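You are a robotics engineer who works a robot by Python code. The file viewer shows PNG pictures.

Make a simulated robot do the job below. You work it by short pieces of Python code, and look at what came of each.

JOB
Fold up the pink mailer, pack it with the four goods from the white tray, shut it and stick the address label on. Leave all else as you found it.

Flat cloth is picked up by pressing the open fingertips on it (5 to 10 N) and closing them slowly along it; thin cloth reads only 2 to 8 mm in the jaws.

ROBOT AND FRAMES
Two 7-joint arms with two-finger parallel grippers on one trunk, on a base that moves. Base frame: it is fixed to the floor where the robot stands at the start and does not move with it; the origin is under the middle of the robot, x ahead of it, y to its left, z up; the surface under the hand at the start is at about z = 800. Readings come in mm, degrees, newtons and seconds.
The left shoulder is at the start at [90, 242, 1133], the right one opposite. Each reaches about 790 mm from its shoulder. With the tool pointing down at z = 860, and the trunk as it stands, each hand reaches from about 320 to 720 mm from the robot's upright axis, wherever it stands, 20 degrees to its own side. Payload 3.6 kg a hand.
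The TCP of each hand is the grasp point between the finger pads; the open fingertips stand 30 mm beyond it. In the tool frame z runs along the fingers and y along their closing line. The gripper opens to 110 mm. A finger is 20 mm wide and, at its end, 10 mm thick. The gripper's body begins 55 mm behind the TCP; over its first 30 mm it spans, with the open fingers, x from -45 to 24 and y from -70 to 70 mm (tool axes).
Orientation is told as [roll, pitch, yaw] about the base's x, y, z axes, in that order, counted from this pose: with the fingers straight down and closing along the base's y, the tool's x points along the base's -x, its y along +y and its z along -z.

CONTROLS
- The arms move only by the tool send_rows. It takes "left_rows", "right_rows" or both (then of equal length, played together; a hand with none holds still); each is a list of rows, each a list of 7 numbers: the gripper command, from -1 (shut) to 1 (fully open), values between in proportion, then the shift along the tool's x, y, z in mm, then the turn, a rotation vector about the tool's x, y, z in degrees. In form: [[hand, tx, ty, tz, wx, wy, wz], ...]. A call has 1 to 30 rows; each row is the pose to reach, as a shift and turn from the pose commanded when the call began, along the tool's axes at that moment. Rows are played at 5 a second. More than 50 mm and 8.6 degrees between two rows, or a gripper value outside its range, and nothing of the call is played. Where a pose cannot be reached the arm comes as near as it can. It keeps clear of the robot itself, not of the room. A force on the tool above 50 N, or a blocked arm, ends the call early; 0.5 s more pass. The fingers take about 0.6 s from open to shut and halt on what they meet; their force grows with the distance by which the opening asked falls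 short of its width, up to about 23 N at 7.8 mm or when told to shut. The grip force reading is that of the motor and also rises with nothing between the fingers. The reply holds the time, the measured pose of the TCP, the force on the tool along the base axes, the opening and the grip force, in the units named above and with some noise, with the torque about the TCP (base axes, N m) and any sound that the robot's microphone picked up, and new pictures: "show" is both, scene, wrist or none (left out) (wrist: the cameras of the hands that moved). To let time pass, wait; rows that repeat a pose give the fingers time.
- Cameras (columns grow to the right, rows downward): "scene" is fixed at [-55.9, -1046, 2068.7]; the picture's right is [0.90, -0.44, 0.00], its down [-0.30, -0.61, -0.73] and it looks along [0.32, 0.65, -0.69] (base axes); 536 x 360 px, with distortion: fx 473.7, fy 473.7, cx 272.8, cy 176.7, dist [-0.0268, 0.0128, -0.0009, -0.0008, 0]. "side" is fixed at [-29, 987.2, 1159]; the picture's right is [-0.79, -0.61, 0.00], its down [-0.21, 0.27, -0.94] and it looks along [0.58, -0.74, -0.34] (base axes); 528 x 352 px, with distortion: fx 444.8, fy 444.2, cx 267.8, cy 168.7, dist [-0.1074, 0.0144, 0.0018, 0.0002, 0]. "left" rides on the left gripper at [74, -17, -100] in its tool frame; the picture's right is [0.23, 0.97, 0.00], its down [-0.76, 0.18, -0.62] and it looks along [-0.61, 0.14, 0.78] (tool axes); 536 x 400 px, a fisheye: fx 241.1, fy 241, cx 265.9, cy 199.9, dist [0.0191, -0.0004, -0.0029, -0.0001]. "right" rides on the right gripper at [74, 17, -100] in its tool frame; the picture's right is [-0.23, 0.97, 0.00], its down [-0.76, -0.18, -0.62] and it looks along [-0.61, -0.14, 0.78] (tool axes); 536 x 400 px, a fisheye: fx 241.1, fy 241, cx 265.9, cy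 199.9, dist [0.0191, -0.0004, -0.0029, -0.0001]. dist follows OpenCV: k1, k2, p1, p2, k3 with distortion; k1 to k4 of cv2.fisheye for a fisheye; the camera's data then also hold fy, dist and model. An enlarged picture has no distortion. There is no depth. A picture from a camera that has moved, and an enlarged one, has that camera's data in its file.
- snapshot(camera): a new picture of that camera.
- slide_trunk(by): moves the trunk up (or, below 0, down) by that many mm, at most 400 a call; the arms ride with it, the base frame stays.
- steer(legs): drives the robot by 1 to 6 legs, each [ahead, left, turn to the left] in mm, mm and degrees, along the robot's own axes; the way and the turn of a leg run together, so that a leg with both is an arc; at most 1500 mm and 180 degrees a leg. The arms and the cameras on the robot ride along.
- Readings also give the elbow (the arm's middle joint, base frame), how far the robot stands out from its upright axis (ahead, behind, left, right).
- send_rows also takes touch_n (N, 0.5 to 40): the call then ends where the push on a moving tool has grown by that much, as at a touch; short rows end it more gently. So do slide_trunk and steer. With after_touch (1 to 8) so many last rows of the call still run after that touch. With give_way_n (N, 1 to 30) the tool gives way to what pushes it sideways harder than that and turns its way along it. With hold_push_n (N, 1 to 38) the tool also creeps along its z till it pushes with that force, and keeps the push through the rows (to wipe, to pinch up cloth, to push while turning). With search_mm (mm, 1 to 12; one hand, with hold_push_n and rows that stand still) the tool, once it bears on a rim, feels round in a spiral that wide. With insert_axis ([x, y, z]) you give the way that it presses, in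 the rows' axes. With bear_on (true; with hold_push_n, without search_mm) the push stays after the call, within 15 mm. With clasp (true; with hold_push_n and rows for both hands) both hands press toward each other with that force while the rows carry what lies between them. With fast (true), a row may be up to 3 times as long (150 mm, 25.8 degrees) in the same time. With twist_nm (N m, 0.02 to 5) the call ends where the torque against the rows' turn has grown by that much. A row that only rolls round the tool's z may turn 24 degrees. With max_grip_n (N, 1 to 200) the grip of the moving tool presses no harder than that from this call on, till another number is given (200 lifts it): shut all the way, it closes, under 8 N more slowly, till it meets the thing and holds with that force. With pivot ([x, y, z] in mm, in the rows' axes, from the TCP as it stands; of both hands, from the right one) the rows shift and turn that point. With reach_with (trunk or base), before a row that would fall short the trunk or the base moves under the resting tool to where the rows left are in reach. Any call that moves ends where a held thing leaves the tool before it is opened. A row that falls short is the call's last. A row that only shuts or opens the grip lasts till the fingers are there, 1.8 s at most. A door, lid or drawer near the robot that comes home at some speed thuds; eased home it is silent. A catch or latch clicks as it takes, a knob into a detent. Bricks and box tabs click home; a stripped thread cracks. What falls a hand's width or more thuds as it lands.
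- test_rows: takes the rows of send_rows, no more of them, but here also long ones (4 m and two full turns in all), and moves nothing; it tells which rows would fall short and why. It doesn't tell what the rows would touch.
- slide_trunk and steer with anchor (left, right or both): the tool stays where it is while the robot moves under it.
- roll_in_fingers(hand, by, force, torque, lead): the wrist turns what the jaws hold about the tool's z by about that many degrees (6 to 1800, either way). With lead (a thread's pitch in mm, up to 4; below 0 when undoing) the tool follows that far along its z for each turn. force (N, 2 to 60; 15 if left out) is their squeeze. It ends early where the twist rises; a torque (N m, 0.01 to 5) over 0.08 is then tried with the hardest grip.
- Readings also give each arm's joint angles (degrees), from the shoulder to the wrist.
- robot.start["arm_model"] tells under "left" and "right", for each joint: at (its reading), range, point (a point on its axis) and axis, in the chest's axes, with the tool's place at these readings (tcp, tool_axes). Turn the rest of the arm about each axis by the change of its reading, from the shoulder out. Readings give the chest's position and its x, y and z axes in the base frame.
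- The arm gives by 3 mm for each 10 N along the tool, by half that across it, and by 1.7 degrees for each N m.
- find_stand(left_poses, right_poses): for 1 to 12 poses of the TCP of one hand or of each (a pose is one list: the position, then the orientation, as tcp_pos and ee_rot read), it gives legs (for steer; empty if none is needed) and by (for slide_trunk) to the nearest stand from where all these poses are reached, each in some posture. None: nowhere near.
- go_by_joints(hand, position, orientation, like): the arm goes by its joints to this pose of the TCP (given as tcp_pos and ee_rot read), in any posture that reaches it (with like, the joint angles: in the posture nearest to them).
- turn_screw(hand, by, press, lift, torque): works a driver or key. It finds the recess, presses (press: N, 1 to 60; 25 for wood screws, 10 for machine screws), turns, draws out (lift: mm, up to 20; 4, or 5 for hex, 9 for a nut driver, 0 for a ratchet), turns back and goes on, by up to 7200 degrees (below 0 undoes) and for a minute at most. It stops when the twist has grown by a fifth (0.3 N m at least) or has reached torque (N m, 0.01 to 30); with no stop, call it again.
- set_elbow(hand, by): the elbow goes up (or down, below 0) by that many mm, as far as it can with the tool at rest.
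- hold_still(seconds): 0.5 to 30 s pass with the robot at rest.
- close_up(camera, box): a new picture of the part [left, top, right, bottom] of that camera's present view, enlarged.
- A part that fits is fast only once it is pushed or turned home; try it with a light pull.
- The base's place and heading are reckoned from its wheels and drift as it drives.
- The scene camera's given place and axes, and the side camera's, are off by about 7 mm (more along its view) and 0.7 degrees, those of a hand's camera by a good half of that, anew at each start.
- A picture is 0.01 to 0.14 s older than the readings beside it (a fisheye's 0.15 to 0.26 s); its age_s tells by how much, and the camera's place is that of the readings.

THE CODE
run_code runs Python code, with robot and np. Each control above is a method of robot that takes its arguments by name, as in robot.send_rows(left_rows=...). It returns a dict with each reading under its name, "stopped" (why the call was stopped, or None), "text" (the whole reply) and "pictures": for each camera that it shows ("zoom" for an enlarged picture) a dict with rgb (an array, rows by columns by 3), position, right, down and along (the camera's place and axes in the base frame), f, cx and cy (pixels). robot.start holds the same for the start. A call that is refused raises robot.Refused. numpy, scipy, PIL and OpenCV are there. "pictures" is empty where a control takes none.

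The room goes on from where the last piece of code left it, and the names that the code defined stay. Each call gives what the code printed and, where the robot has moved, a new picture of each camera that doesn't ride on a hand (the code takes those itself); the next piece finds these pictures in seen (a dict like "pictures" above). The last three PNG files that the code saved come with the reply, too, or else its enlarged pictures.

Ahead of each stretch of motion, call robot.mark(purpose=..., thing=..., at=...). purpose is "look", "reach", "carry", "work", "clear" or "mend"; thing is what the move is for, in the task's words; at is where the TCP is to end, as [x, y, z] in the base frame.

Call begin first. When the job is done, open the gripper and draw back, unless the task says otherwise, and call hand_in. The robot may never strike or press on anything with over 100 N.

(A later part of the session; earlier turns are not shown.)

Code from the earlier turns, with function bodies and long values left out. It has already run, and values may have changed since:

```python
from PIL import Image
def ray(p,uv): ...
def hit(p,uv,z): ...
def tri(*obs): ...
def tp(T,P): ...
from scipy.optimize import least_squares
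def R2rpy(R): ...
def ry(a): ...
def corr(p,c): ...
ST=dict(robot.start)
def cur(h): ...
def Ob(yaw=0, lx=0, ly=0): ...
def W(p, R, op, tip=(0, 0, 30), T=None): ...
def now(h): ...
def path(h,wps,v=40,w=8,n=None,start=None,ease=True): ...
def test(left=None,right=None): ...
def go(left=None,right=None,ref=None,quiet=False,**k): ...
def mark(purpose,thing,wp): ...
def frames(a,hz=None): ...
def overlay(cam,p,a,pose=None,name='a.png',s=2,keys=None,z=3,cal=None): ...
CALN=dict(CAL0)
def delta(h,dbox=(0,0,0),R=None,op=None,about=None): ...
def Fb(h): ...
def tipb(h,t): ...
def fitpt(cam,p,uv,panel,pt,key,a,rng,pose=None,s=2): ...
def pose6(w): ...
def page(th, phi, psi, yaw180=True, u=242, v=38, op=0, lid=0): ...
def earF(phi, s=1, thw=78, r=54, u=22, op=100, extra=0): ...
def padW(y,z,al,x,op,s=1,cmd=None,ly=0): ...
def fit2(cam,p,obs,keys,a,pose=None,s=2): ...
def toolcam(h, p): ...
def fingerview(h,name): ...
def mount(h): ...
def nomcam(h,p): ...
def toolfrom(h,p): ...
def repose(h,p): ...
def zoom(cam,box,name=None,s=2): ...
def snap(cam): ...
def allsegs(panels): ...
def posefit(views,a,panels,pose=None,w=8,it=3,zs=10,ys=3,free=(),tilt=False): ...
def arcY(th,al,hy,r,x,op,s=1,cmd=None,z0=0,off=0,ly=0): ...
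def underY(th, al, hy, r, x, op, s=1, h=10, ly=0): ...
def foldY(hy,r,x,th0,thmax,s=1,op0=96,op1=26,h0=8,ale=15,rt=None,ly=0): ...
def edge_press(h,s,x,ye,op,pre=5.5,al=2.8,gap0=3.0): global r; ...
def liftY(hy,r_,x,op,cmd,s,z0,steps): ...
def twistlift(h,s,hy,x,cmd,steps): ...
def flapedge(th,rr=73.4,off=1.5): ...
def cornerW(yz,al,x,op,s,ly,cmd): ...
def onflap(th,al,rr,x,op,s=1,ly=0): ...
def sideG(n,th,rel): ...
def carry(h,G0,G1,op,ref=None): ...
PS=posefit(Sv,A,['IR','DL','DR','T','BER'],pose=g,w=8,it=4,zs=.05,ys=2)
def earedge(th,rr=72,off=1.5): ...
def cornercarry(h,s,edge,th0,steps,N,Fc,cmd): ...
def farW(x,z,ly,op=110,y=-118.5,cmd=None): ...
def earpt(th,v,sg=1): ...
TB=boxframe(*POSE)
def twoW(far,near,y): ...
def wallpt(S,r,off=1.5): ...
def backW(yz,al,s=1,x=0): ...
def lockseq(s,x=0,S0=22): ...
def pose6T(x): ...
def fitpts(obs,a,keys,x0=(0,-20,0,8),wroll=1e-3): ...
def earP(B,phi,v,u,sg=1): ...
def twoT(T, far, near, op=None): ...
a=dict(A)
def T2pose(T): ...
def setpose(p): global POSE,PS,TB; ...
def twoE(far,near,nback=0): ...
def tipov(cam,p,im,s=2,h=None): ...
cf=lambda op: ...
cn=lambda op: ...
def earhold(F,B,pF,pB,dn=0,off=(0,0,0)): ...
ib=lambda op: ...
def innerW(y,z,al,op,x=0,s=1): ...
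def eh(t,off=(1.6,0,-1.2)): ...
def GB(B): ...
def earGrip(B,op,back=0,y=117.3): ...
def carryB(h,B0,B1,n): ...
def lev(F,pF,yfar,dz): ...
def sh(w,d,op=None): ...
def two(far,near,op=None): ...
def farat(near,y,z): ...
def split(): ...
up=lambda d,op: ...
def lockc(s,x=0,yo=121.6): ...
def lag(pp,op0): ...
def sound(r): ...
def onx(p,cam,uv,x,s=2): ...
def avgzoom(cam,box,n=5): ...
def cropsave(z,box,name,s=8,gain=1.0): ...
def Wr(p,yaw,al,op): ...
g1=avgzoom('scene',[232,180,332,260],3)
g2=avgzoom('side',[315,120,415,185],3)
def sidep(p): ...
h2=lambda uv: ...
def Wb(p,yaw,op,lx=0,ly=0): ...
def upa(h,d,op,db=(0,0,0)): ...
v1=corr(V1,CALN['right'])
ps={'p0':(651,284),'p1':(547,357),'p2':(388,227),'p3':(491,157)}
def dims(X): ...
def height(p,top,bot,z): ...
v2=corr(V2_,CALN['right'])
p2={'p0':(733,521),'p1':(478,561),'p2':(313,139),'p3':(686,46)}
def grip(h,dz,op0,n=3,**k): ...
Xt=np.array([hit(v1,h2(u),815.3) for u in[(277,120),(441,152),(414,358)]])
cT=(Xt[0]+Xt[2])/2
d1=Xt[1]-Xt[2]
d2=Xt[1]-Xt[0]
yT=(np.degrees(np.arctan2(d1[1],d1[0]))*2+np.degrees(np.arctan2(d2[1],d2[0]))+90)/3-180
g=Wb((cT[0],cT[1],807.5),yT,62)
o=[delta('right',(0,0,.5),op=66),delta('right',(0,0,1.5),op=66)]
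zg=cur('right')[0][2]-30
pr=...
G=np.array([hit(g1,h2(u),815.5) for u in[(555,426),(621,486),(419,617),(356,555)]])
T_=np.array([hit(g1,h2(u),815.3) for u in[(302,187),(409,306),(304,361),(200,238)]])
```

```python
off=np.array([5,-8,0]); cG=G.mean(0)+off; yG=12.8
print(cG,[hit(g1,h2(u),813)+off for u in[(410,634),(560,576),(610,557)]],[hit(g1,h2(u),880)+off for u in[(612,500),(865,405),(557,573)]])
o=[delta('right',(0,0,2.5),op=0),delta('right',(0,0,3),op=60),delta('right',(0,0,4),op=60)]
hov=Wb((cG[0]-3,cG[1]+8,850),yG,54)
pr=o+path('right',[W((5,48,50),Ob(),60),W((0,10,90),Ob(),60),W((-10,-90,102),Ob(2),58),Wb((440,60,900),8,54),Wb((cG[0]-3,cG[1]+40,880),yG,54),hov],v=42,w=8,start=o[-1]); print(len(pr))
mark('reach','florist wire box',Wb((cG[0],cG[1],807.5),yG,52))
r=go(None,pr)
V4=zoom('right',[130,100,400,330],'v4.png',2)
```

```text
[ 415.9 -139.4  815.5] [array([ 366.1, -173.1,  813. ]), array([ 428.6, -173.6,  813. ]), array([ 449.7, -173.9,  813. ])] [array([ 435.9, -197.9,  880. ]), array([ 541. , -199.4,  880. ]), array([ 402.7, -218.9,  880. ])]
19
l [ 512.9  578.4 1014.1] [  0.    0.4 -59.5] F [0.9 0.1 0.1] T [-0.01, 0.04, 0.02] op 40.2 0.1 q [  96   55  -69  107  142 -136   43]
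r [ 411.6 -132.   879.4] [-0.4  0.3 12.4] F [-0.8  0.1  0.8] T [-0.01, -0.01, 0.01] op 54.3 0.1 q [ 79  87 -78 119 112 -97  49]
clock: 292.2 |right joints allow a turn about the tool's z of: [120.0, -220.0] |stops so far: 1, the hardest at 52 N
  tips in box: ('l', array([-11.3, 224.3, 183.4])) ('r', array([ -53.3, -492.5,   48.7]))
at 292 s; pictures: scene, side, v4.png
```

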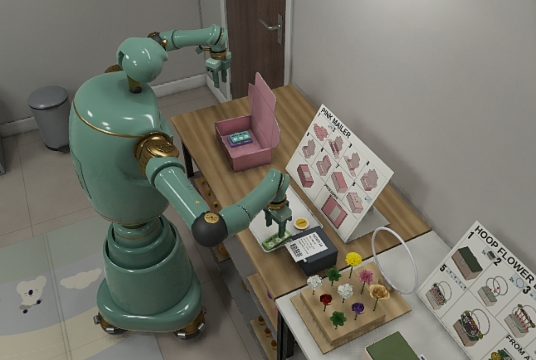

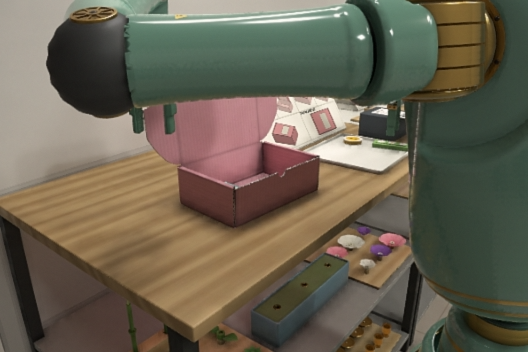

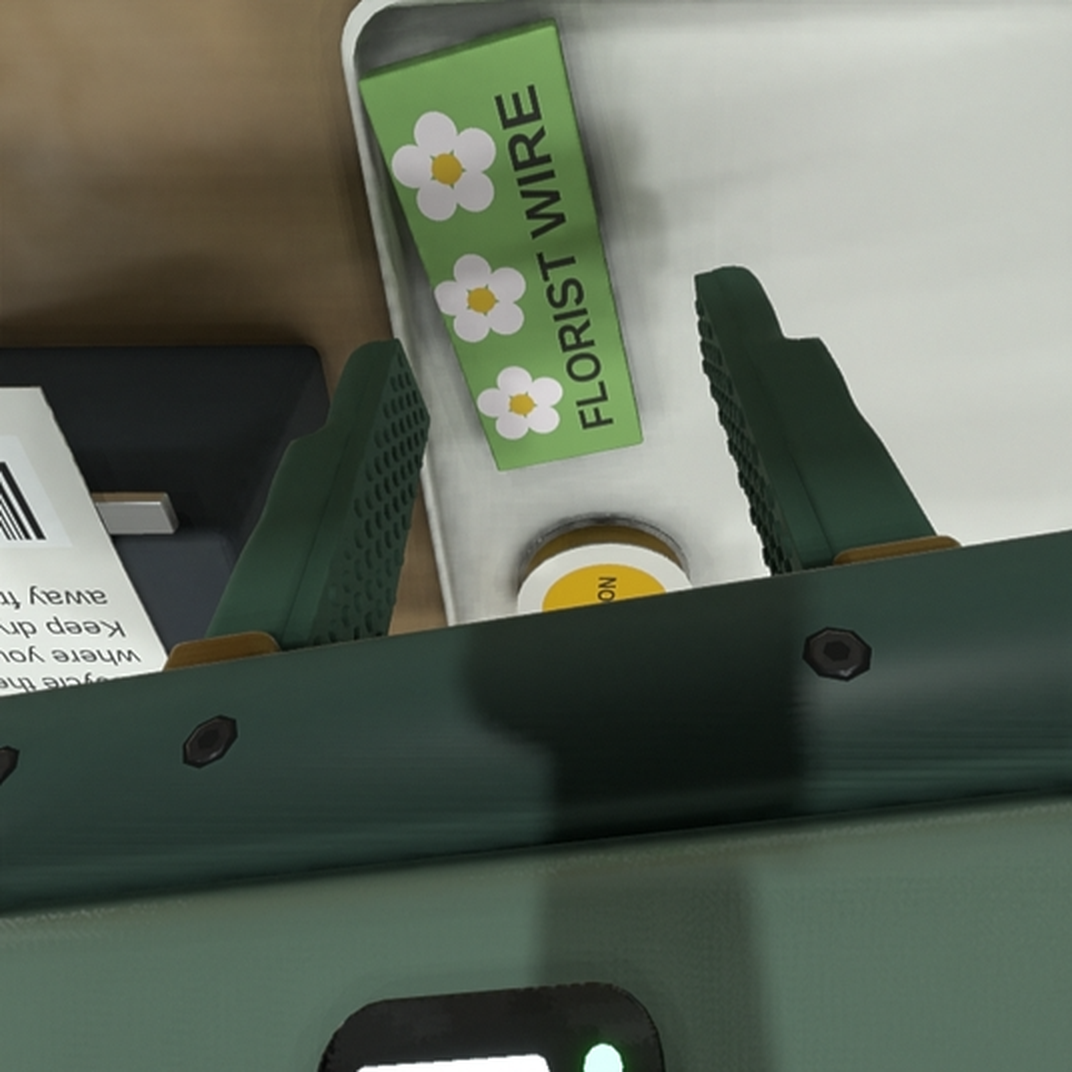

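```python
v4=corr(V4,CALN['right'])
for z in(813,815,817): Gq=np.array([hit(v4,h2(u),z) for u in[(359,80),(555,26),(643,442),(499,470)]]); print(z,dims(Gq),Gq.mean(0))
Gq=np.array([hit(v4,h2(u),815) for u in[(359,80),(555,26),(643,442),(499,470)]]); print(Gq)
for u in[(372,180),(399,330),(436,500),(457,620)]: print('rim',hit(v4,h2(u),813))
g1c=dict(g1); g1c['position']=np.array(g1['position'])+off
print('label corner',tri((v4,h2((40,387))),(g1c,h2((557,573)))))
print('bar',tri((v4,h2((171,533))),(g1c,h2((622,521)))))
print('disp bottom corner',hit(v4,h2((318,347)),800.7))
print('spool',[hit(v4,h2(u),816) for u in[(517,600),(600,543),(692,586)]],hit(g1c,h2((707,381)),816))
print(height(g1,(707,436),(705,454),816),height(sidep(g2),(395,241),(395,268),817))
```

```text
813 [ 39.9 101.4  40.4 101.7] [ 415.8 -139.4  813. ]
815 [ 39.4 100.2  39.9 100.5] [ 414.9 -139.4  815. ]
817 [38.9 99.  39.4 99.3] [ 413.9 -139.3  817. ]
[[ 370.5 -170.2  815. ]
 [ 361.6 -131.7  815. ]
 [ 459.  -108.4  815. ]
 [ 468.3 -147.2  815. ]]
rim [ 390.4 -170.9  813. ]
rim [ 426.3 -169.7  813. ]
rim [ 480.8 -165.9  813. ]
rim [ 532.9 -164.1  813. ]
label corner (array([ 403.9, -215.6,  874.8]), [0.7, 0.7])
bar (array([ 436.4, -204.5,  874.4]), [0.5, 0.5])
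disp bottom corner [ 437.7 -194.6  800.7]
spool [array([ 519.9, -143.8,  816. ]), array([ 495.2, -118.6,  816. ]), array([513.7, -89.5, 816. ])] [ 523.6 -115.2  816. ]
10.76525292301585 7.449567153686303
at 292 s; pictures: none, as the robot has not moved
```

```python
g=Wb((442.8,-129.0,807.8),13.3,50)
pr=path('right',[Wb((440,-128.5,832),13.3,50),Wb((442.8,-129.0,818),13.3,50)],v=18)
mark('reach','florist wire box',g)
r=go(None,pr,quiet=True)
V5=zoom('right',[170,120,350,290],'v5.png',2); v5=corr(V5,CALN['right']); print(cur('right')[0])
P,R=cur('right'); print([P+R@np.array([x,-25-y,30]) for x in(10,-10) for y in(0,10)])
```

```text
[ 442.8 -128.6  846.8]
[array([ 438.8, -155.1,  816.7]), array([ 441.2, -164.8,  816.6]), array([ 458.3, -150.4,  816.7]), array([ 460.6, -160.2,  816.6])]
at 294 s; pictures: scene, side, v5.png
```

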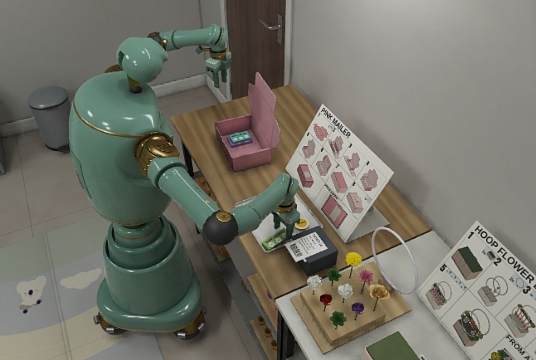

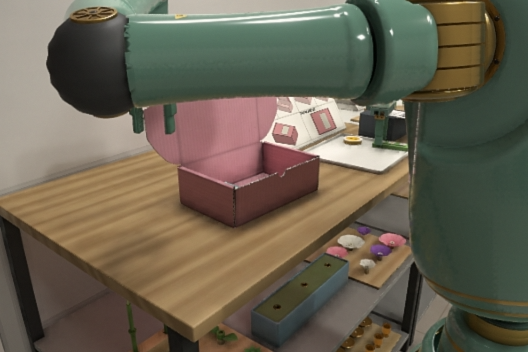

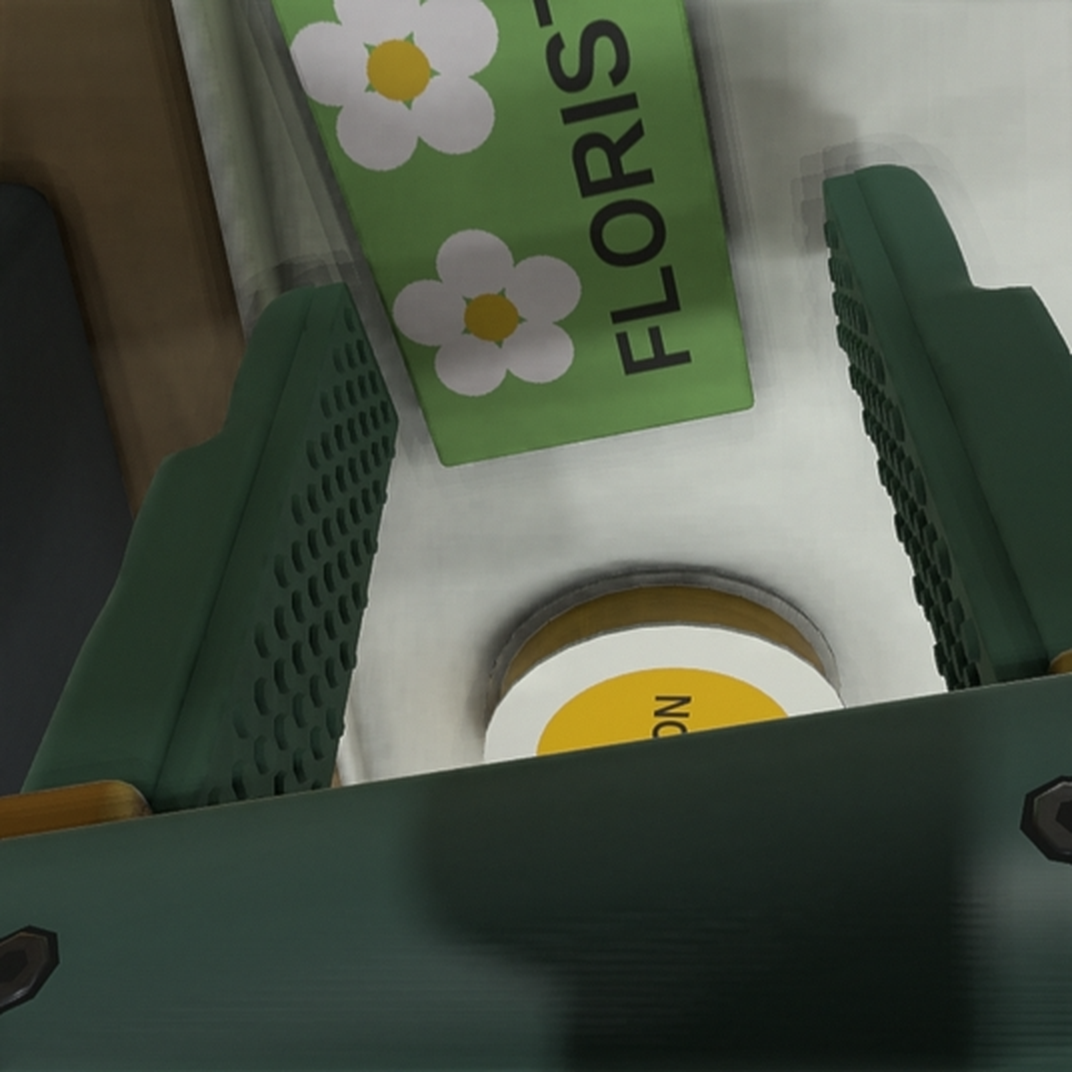

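```python
P,R=cur('right'); r=go(None,[(P+[0,-.2,-d],R,50) for d in(4,7.5,9)],touch_n=4); print(r['stopped'],ST['right_ft_force'])
r=grip('right',0,46,3); zg=cur('right')[0][2]-30; print(zg)
if 33<ST['right_opening']<43:
    P,R=cur('right'); end=W((23,-12,2.8+zg-803.8+0.8),Ob(),0)
    pr=path('right',[(P+[0,3,25],R,0),Wb((445,-90,880),11,0),Wb((470,60,905),4,0),Wb((495,175,910),-3,0),W((15,-65,106),Ob(),0),W((22,-20,72),Ob(),0),W((23,-12,38),Ob(),0),end],v=40,w=8)+[end]; print(len(pr))
    mark('carry','florist wire box',end)
    r=go(None,pr); print(ST['right_ft_force'],r['stopped'])
    pr_=zoom('right',[100,20,440,300],'a.png',2)
pts=np.array([hit(v5,h2(u),815.5)[:2] for u in[(485,750),(500,695),(560,648),(660,624),(760,641),(820,680),(843,706)]])
def circ(pts): 
    s=least_squares(lambda x:np.linalg.norm(pts-x[:2],axis=1)-x[2],[*pts.mean(0)+[20,0],28]); return s.x
for z in(813,815.5,818): print(z,circ(np.array([hit(v5,h2(u),z)[:2] for u in[(485,750),(500,695),(560,648),(660,624),(760,641),(820,680),(843,706)]])))
print('bottom flange',circ(np.array([hit(v5,h2(u),805)[:2] for u in[(492,690),(515,635),(580,587),(670,569),(760,588),(820,635),(838,685)]])))
```

```text
l [ 512.9  578.4 1014.1] [  0.    0.4 -59.5] F [0.8 0.1 0. ] T [0.02, -0.03, -0.02] op 40.2 0.0 q [  96   55  -69  107  142 -136   43]
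r [ 443.6 -128.5  838.9] [ 0.3  0.  13.5] F [-0.2 -0.4  0.6] T [-0.02, 0.03, -0.01] op 50.3 0.1 q [ 75  80 -79 110 107 -91  45]
clock: 294.8 |right joints allow a turn about the tool's z of: [130.0, -210.0] |stops so far: 1, the hardest at 52 N
  tips in box: ('l', array([-11.3, 224.3, 183.4])) ('r', array([ -21.7, -485.9,    8.2]))
None [-0.2, -0.4, 0.6]
l [ 512.9  578.4 1014.1] [  0.    0.4 -59.5] F [-1.1 -0.3 -0.6] T [-0.02, -0.03, -0.02] op 40.2 0.0 q [  96   55  -69  107  142 -136   43]
r [ 443.9 -128.4  838.8] [ 0.1  0.2 13.4] F [0.4 0.5 0.4] T [-0.02, 0.04, -0.06] op 39.4 13.2 q [ 75  80 -79 110 107 -92  45]
clock: 296.2 |right joints allow a turn about the tool's z of: [130.0, -210.0] |stops so far: 1, the hardest at 52 N
  tips in box: ('l', array([-11.3, 224.3, 183.4])) ('r', array([ -21.4, -485.9,    8.1]))
808.8
17
l [ 513.   578.6 1014. ] [  0.    0.4 -59.5] F [0.1 0.5 0. ] T [0.0, -0.02, 0.0] op 40.2 0.0 q [  96   55  -69  107  142 -136   43]
r [526.9 339.5 843.1] [ 0.  -0.4 -4.5] F [0.2 0.1 0.1] T [0.0, -0.03, 0.04] op 39.4 13.2 q [  89    2  -91   76  109 -103  111]
clock: 300.5 |right joints allow a turn about the tool's z of: [70.0, -280.0] |stops so far: 1, the hardest at 52 N
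  tips in box: ('l', array([-11.2, 224.5, 183.3])) ('r', array([ 22.8, -12.8,  12.4]))
[0.2, 0.1, 0.1] None
813 [ 524.1 -116.6   28. ]
815.5 [ 521.2 -116.9   27.5]
818 [ 518.3 -117.2   27. ]
bottom flange [ 520.  -116.4   27.1]
at 301 s; pictures: scene, side, a.png
```

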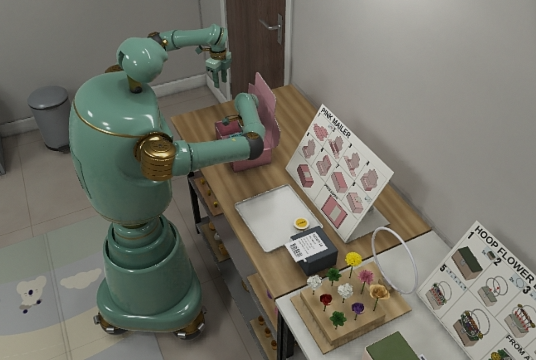

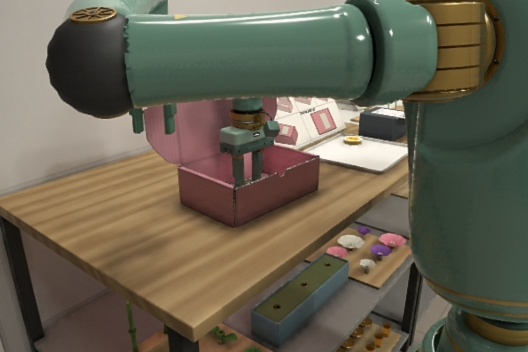

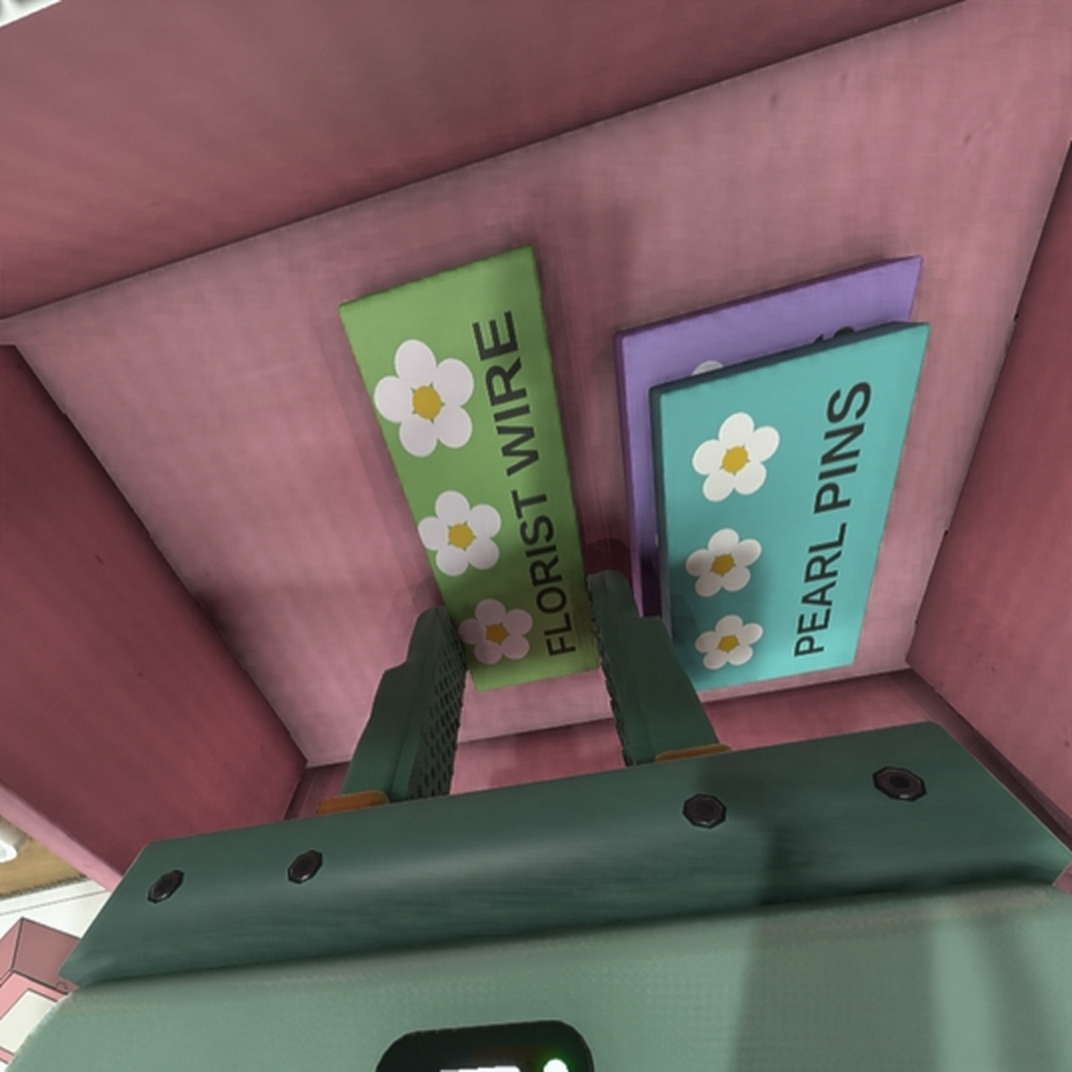

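```python
r=go(None,[delta('right',(0,0,-z)) for z in(2.5,5,6.5)],touch_n=2.5); print(r['stopped'])
print([hit(g1c,h2(u),813) for u in[(880,395),(760,250),(897,425)]])
o=[delta('right',(0,-1,.5),op=48),delta('right',(0,-1,2),op=48)]
g=Wb((520.3,-116.7,806.8),40,64)
pr=o+path('right',[W((22,-16,42),Ob(),48),W((15,-40,88),Ob(),50),W((5,-120,102),Ob(4),54),Wb((505,60,895),20,60),Wb((519,-90,868),37,64),Wb((520.3,-116.7,835),40,64),Wb((520.3,-116.7,812),40,64)],v=42,w=8,start=o[-1]); print(len(pr))
mark('reach','ribbon spool',g)
r=go(None,pr)
V6=zoom('right',[130,100,400,330],'v6.png',2)
```

```text
l [ 512.5  579.  1012.3] [  0.1   0.3 -59.6] F [ 0.6  0.  -0.4] T [-0.02, 0.03, 0.0] op 40.2 0.0 q [  96   55  -69  107  142 -136   43]
r [527.  339.8 837.1] [ 0.  -0.2 -4.6] F [1.  0.3 1.6] T [0.04, -0.02, 0.01] op 39.4 13.1 q [  89    2  -91   75  109 -103  111]
clock: 301.9 |right joints allow a turn about the tool's z of: [70.0, -280.0] |stops so far: 1, the hardest at 52 N |stopped in row 3 (right hand): the force on the tool changed by as much as was asked; the commanded pose now lies on the row's line, as far along as the tool got
  tips in box: ('l', array([-11.6, 224.9, 181.6])) ('r', array([ 22.8, -12.5,   6.4]))
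stopped in row 3 (right hand): the force on the tool changed by as much as was asked; the commanded pose now lies on the row's line, as far along as the tool got
[array([ 582.3, -149.3,  813. ]), array([578.1, -60.9, 813. ]), array([ 580.4, -165.6,  813. ])]
17
l [ 512.1  579.8 1012.8] [  0.1   0.3 -59.6] F [-0.2 -0.2  0.6] T [0.02, -0.01, 0.05] op 40.2 0.0 q [  96   55  -69  107  142 -136   43]
r [ 519.2 -114.5  840.3] [ 0.2 -0.2 39.9] F [ 0.6 -0.7 -0.4] T [-0.02, 0.0, 0.01] op 64.4 0.0 q [  73   66  -70   94  109 -101   18]
clock: 305.8 |right joints allow a turn about the tool's z of: [160.0, -190.0] |stops so far: 1, the hardest at 52 N
  tips in box: ('l', array([-12.1, 225.6, 182.1])) ('r', array([  52.6, -465.7,    9.6]))
at 306 s; pictures: scene, side, v6.png
```

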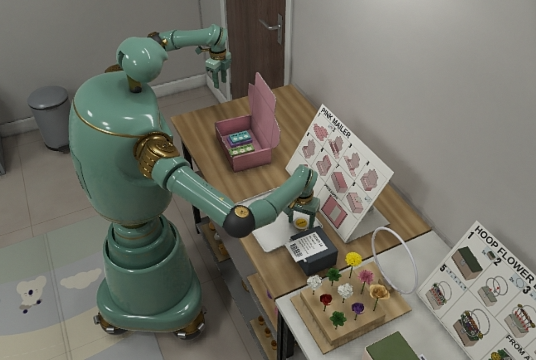

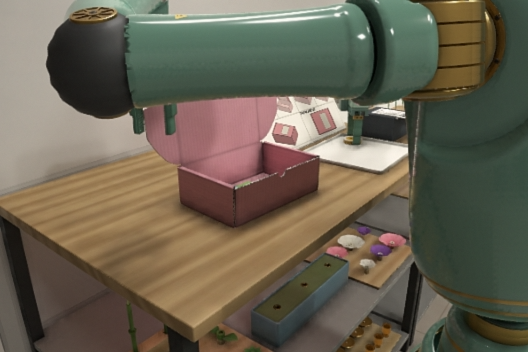

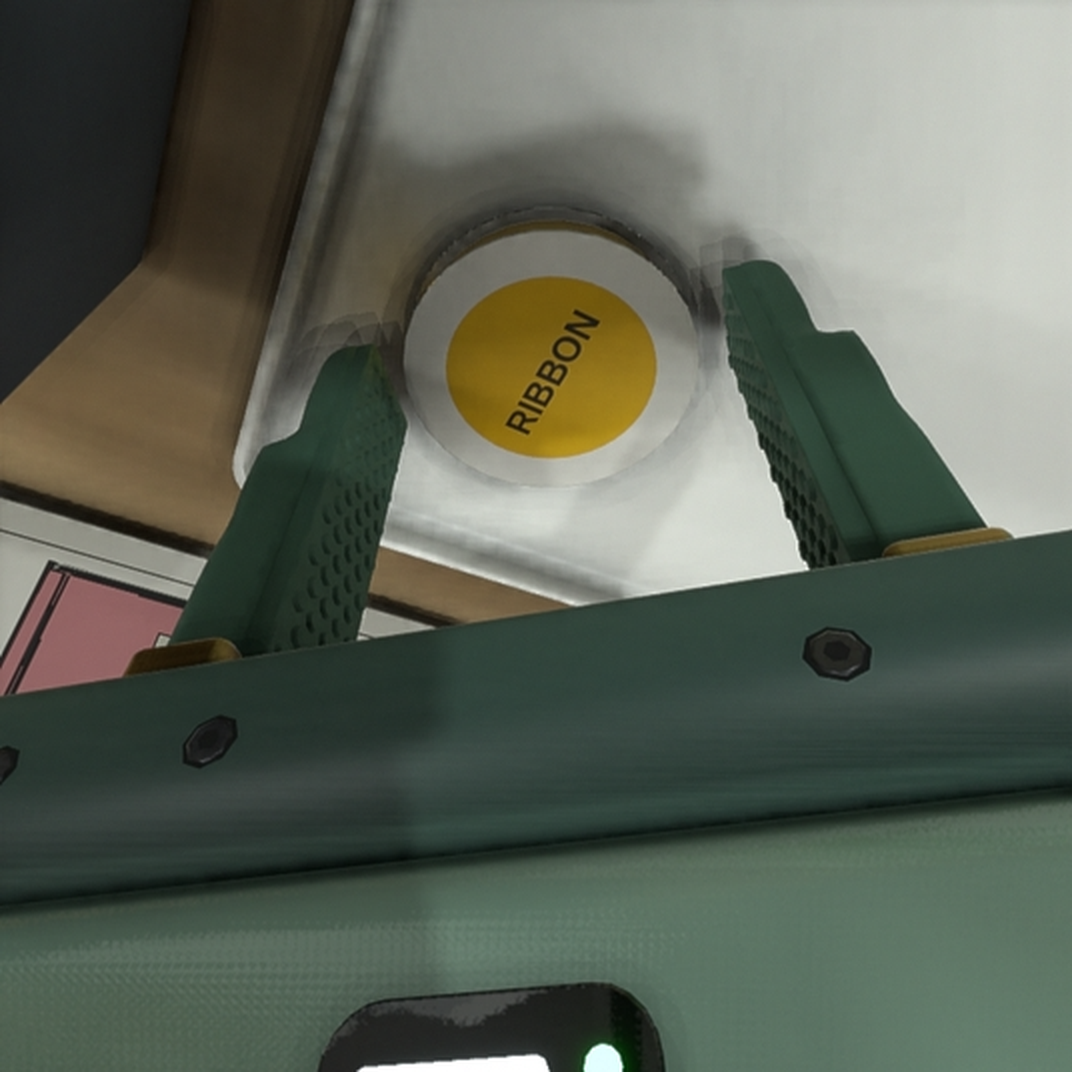

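```python
P,R=cur('right'); P2=P+[1,-1.8,-3.2]
mark('reach','ribbon spool',(P2,R,0))
r=go(None,[(P2,R,61),(P2,R,0),(P2,R,0),(P2,R,0)]); zg=cur('right')[0][2]-30; print(zg)
if 48<ST['right_opening']<58:
    P,R=cur('right'); end=W((-6,-65,12),Ob(90),0)
    pr=path('right',[(P+[0,2,28],R,0),Wb((508,-60,885),52,0),Wb((485,90,908),80,0),W((-10,-170,110),Ob(90),0),W((-7,-85,104),Ob(90),0),W((-6,-65,70),Ob(90),0),end],v=40,w=8); print(len(pr))
    mark('carry','ribbon spool',W((-6,-65,6),Ob(90),0))
    r=go(None,pr); print(ST['right_ft_force'],r['stopped'])
    r=go(None,[delta('right',(0,0,-z)) for z in(3,6,8.5,11)],touch_n=2.5)
    pr_=zoom('right',[100,20,440,300],'a.png',2)
```

```text
l [ 512.1  579.8 1012.8] [  0.2   0.4 -59.4] F [-0.4 -0.6 -0.6] T [0.04, 0.02, 0.0] op 40.2 0.0 q [  96   55  -69  107  142 -136   43]
r [ 520.2 -117.6  837.1] [ 0.1  0.  40.1] F [ 0.8  0.1 -0.7] T [-0.01, 0.0, 0.01] op 55.0 13.4 q [  73   66  -70   94  109 -101   18]
clock: 307.0 |right joints allow a turn about the tool's z of: [160.0, -190.0] |stops so far: 1, the hardest at 52 N
  tips in box: ('l', array([-12.1, 225.7, 182.1])) ('r', array([  53.8, -468.8,    6.4]))
807.1
15
l [ 511.9  579.9 1013. ] [  0.1   0.3 -59.5] F [0.2 0.3 0.9] T [-0.02, 0.01, 0.02] op 40.2 0.0 q [  96   55  -69  107  142 -136   43]
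r [494.2 289.  843.1] [ 0.  -0.1 84.8] F [ 1.2 -0.1 -1.2] T [0.0, -0.03, 0.02] op 55.0 13.4 q [  80   12  -81   93  107 -116   31]
clock: 310.4 |right joints allow a turn about the tool's z of: [150.0, -210.0] |stops so far: 1, the hardest at 52 N
  tips in box: ('l', array([-12.3, 225.7, 182.3])) ('r', array([ -5.8, -65.8,  12.4]))
[1.2, -0.1, -1.2] None
l [ 511.4  579.  1012. ] [  0.1   0.3 -59.5] F [ 0.1 -0.3 -0.9] T [0.03, 0.01, -0.02] op 40.2 0.1 q [  96   55  -69  108  142 -136   43]
r [494.5 288.7 836. ] [-0.1 -0.1 84.8] F [0.9 0.5 1.1] T [-0.03, 0.05, 0.01] op 55.0 14.0 q [  79   12  -81   92  106 -116   31]
clock: 311.7 |right joints allow a turn about the tool's z of: [150.0, -200.0] |stops so far: 1, the hardest at 52 N |stopped in row 4 (right hand): the force on the tool changed by as much as was asked; the commanded pose now lies on the row's line, as far along as the tool got
  tips in box: ('l', array([-12.7, 224.8, 181.3])) ('r', array([ -5.4, -66. ,   5.3]))
at 312 s; pictures: scene, side, a.png
```

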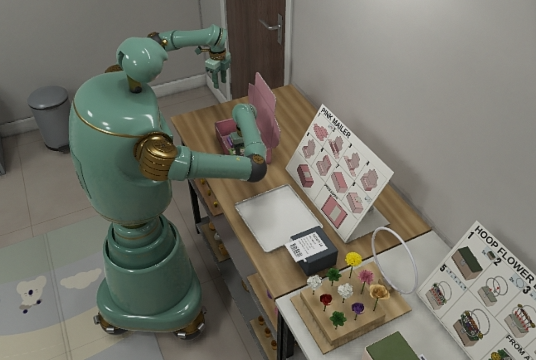

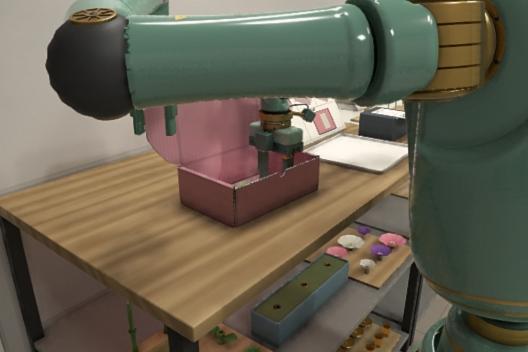

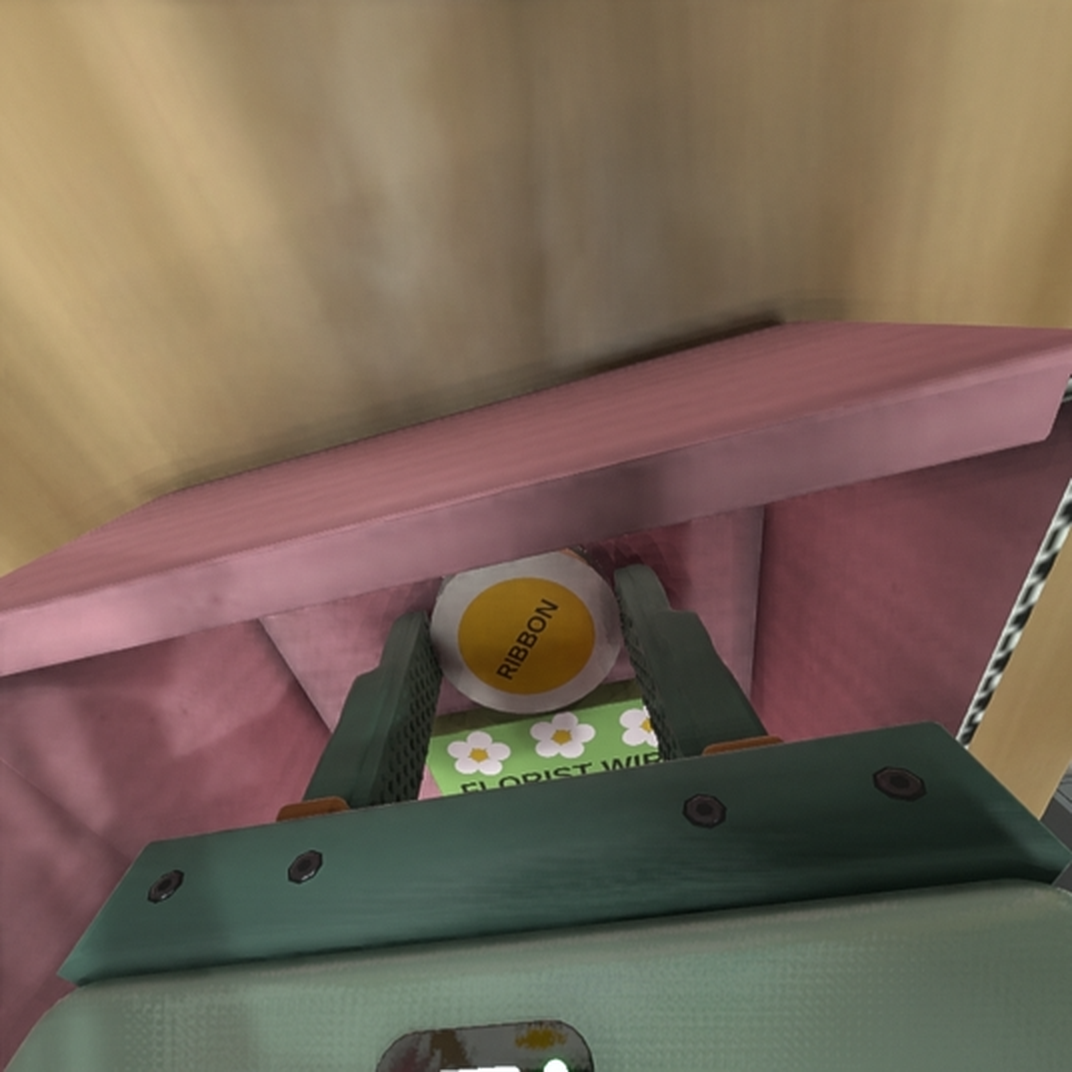

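```python
zb=avgzoom('scene',[205,60,295,150],3); zb['position']=np.array(zb['position'])+off
a.update(SR=90,SpR=90,IR=90,SpL=90,IL=90,SL=90,B=86,F=88,FER=90,BER=90,FEL=90,BEL=90)
overlay('scene',zb,a,None,'g3.png',2,keys=['F','B','Lid','T','DL','DR','SL'],z=1.5)
zs=zoom('side',[135,80,335,240]); overlay('side',zs,a,PS,'zs.png',2,keys=['F','B','Lid','DL','DR','SL'],z=1.5)
def tuckW(T,op,s=28,y=70,B=None,Lid=0,dz=0):
    b=dict(a); b.update(T=T,Lid=Lid); 
    if B: b['B']=B
    G=frames(b)['T']; R=G[:3,:3]@ry(90)@Ob(-90)
    return W(tp(G,(299+s,y,1.5))+[0,0,dz],R,op)
w=tuckW(0,50); print(tp(np.linalg.inv(TB),w[0]),R2rpy(w[1]))
hov=tuckW(0,50,82)
pl=path('left',[W((20,190,280),Ob(-70),46),W((75,115,318),Ob(-88,0,3),50),hov],v=42,w=8)
test(pl+[tuckW(0,30)]+[tuckW(t,0) for t in(15,30,45,60,75,90,100)])
```

```text
[ 95.6  70.  281.8] [ -4.    0.  -94.8]
TEST every row is in reach
at 312 s; pictures: scene, side, g3.png, zs.png
```

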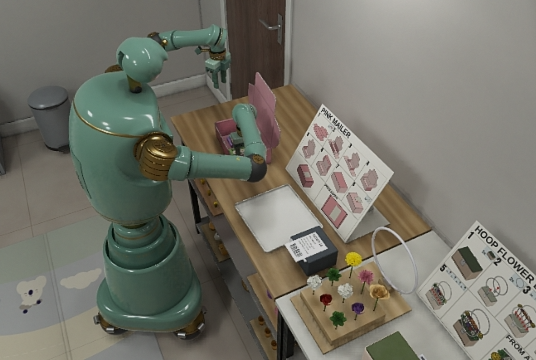

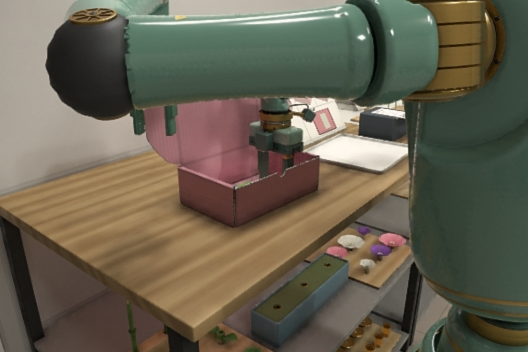

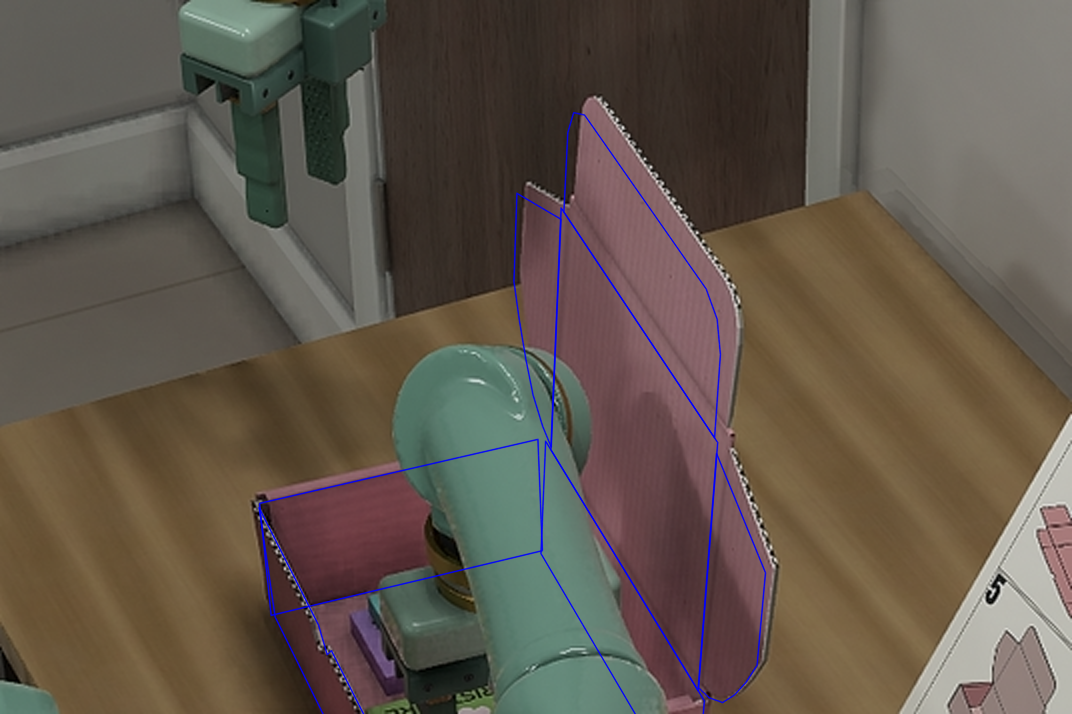

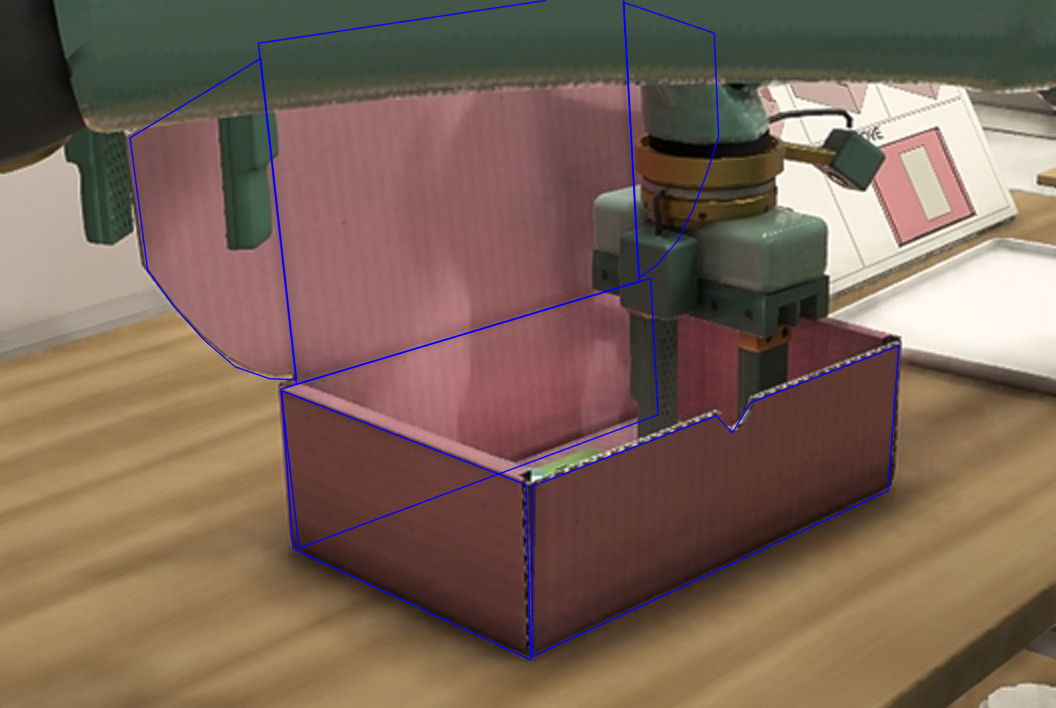

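```python
a['B']=85.3; hov=tuckW(0,50,78)
pl=path('left',[W((20,190,280),Ob(-70),46),W((75,115,318),Ob(-88,0,3),50),hov],v=42,w=8)
pr=[delta('right',(0,0,0),op=66)]*2+[delta('right',(0,0,-z),op=66) for z in(2,4,6,7)]
mark('reach','tuck flap of the mailer',tuckW(0,0))
r=go(pl,pr); print(Fb('right'))
pl2=zoom('left',[100,60,440,300]); im=overlay('left',pl2,a,None,None,2,keys=['T','Lid','DL','SL'],z=1.5); Image.fromarray(tipov('left',pl2,im)).save('b.png')
```

```text
l [ 611.9  415.2 1133.1] [ -4.9   0.1 -94.7] F [0.1 0.  0.3] T [0.0, -0.02, 0.0] op 50.3 0.0 q [ 121   13  -87   54  160 -143    6]
r [496.5 289.3 833.6] [ 0.  -0.1 85. ] F [-0.8 -1.5 12.1] T [-0.01, 0.12, -0.03] op 65.7 0.0 q [  79   12  -81   91  105 -115   29]
clock: 314.8 |left joints allow a turn about the tool's z of: [180.0, -180.0] |right joints allow a turn about the tool's z of: [150.0, -200.0] |stops so far: 1, the hardest at 52 N
  tips in box: ('l', array([ 98.5,  69.7, 302.5])) ('r', array([ -3.5, -65.3,   2.9]))
[-0.7 -1.6 12.1]
at 315 s; pictures: scene, side, b.png
```

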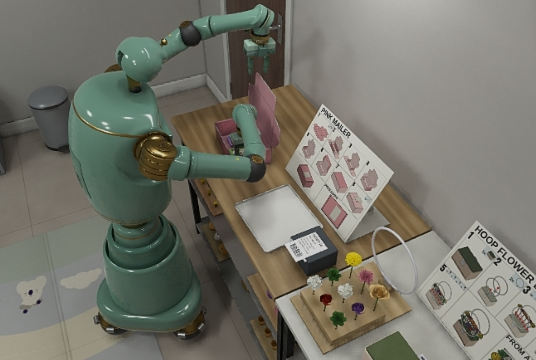

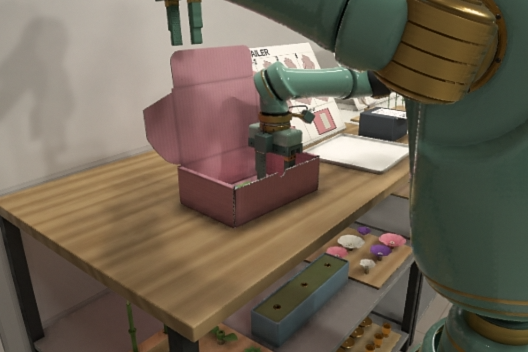

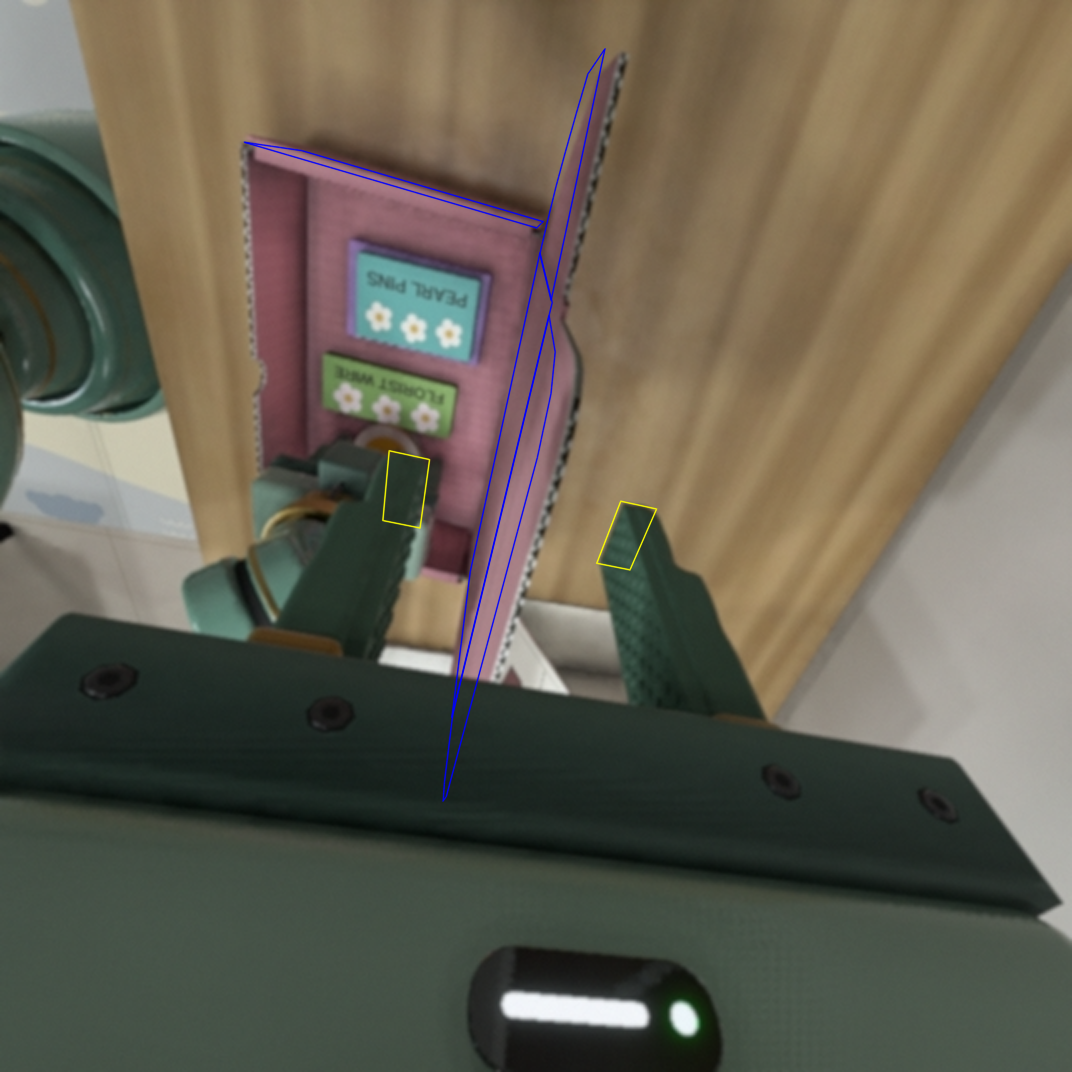

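```python
pc=corr(pl2,CALN['left'])
def res(x):
    b=dict(a); b.update(B=x[0],Lid=x[1]); M=frames(b); out=[]
    for k,p0,p1,uv in[('T',(367,-80,1.5),(367,80,1.5),(557,480)),('T',(367,-80,1.5),(367,80,1.5),(501,672)),('DL',(269.7,174,1.5),(292.6,108.2,1.5),(621,62)),('DL',(269.7,174,1.5),(292.6,108.2,1.5),(577,245))]:
        o,d=ray(pc,h2(uv)); A_=tp(TB@M[k],p0); B_=tp(TB@M[k],p1); n=np.cross(d,B_-A_); out.append((A_-o)@n/np.linalg.norm(n))
    return np.r_[out,(x[0]-85.5)/1.5,x[1]/1.5]
s=least_squares(res,[85,0]); print(s.x,s.fun); a['B']=s.x[0]; LID0=s.x[1]
g=tuckW(0,24,28,Lid=LID0)
pl=path('left',[tuckW(0,40,60,Lid=LID0),g],v=18)+[tuckW(0,o,28,Lid=LID0) for o in(10,0,0)]
r=go(pl,max_grip_n=200); print(Fb('left'),Fb('right'))
pl2=zoom('left',[100,60,440,300]); im=overlay('left',pl2,dict(a,Lid=LID0),None,None,2,keys=['T','Lid','DL','SL'],z=1.5); Image.fromarray(tipov('left',pl2,im)).save('b.png')
```

```text
[84.1 -0.4] [ 0.4 -0.2  1.  -0.5 -0.9 -0.3]
l [ 617.6  414.6 1080.3] [ -6.6   0.2 -94.8] F [-0.2 -1.7 -0.7] T [0.12, -0.01, -0.01] op 2.2 23.1 q [ 114   14  -85   56  153 -139    3]
r [496.5 289.3 833.6] [ 0.  -0.1 85. ] F [-0.9 -0.5 11.3] T [0.0, 0.06, -0.04] op 65.7 0.1 q [  79   12  -81   91  105 -115   29]
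clock: 317.0 |left joints allow a turn about the tool's z of: [180.0, -190.0] |stops so far: 1, the hardest at 52 N
  tips in box: ('l', array([103.3,  69.7, 249.8])) ('r', array([ -3.5, -65.3,   2.9]))
[-0.1 -1.7 -0.7] [-0.9 -0.6 11.3]
at 317 s; pictures: scene, side, b.png
```

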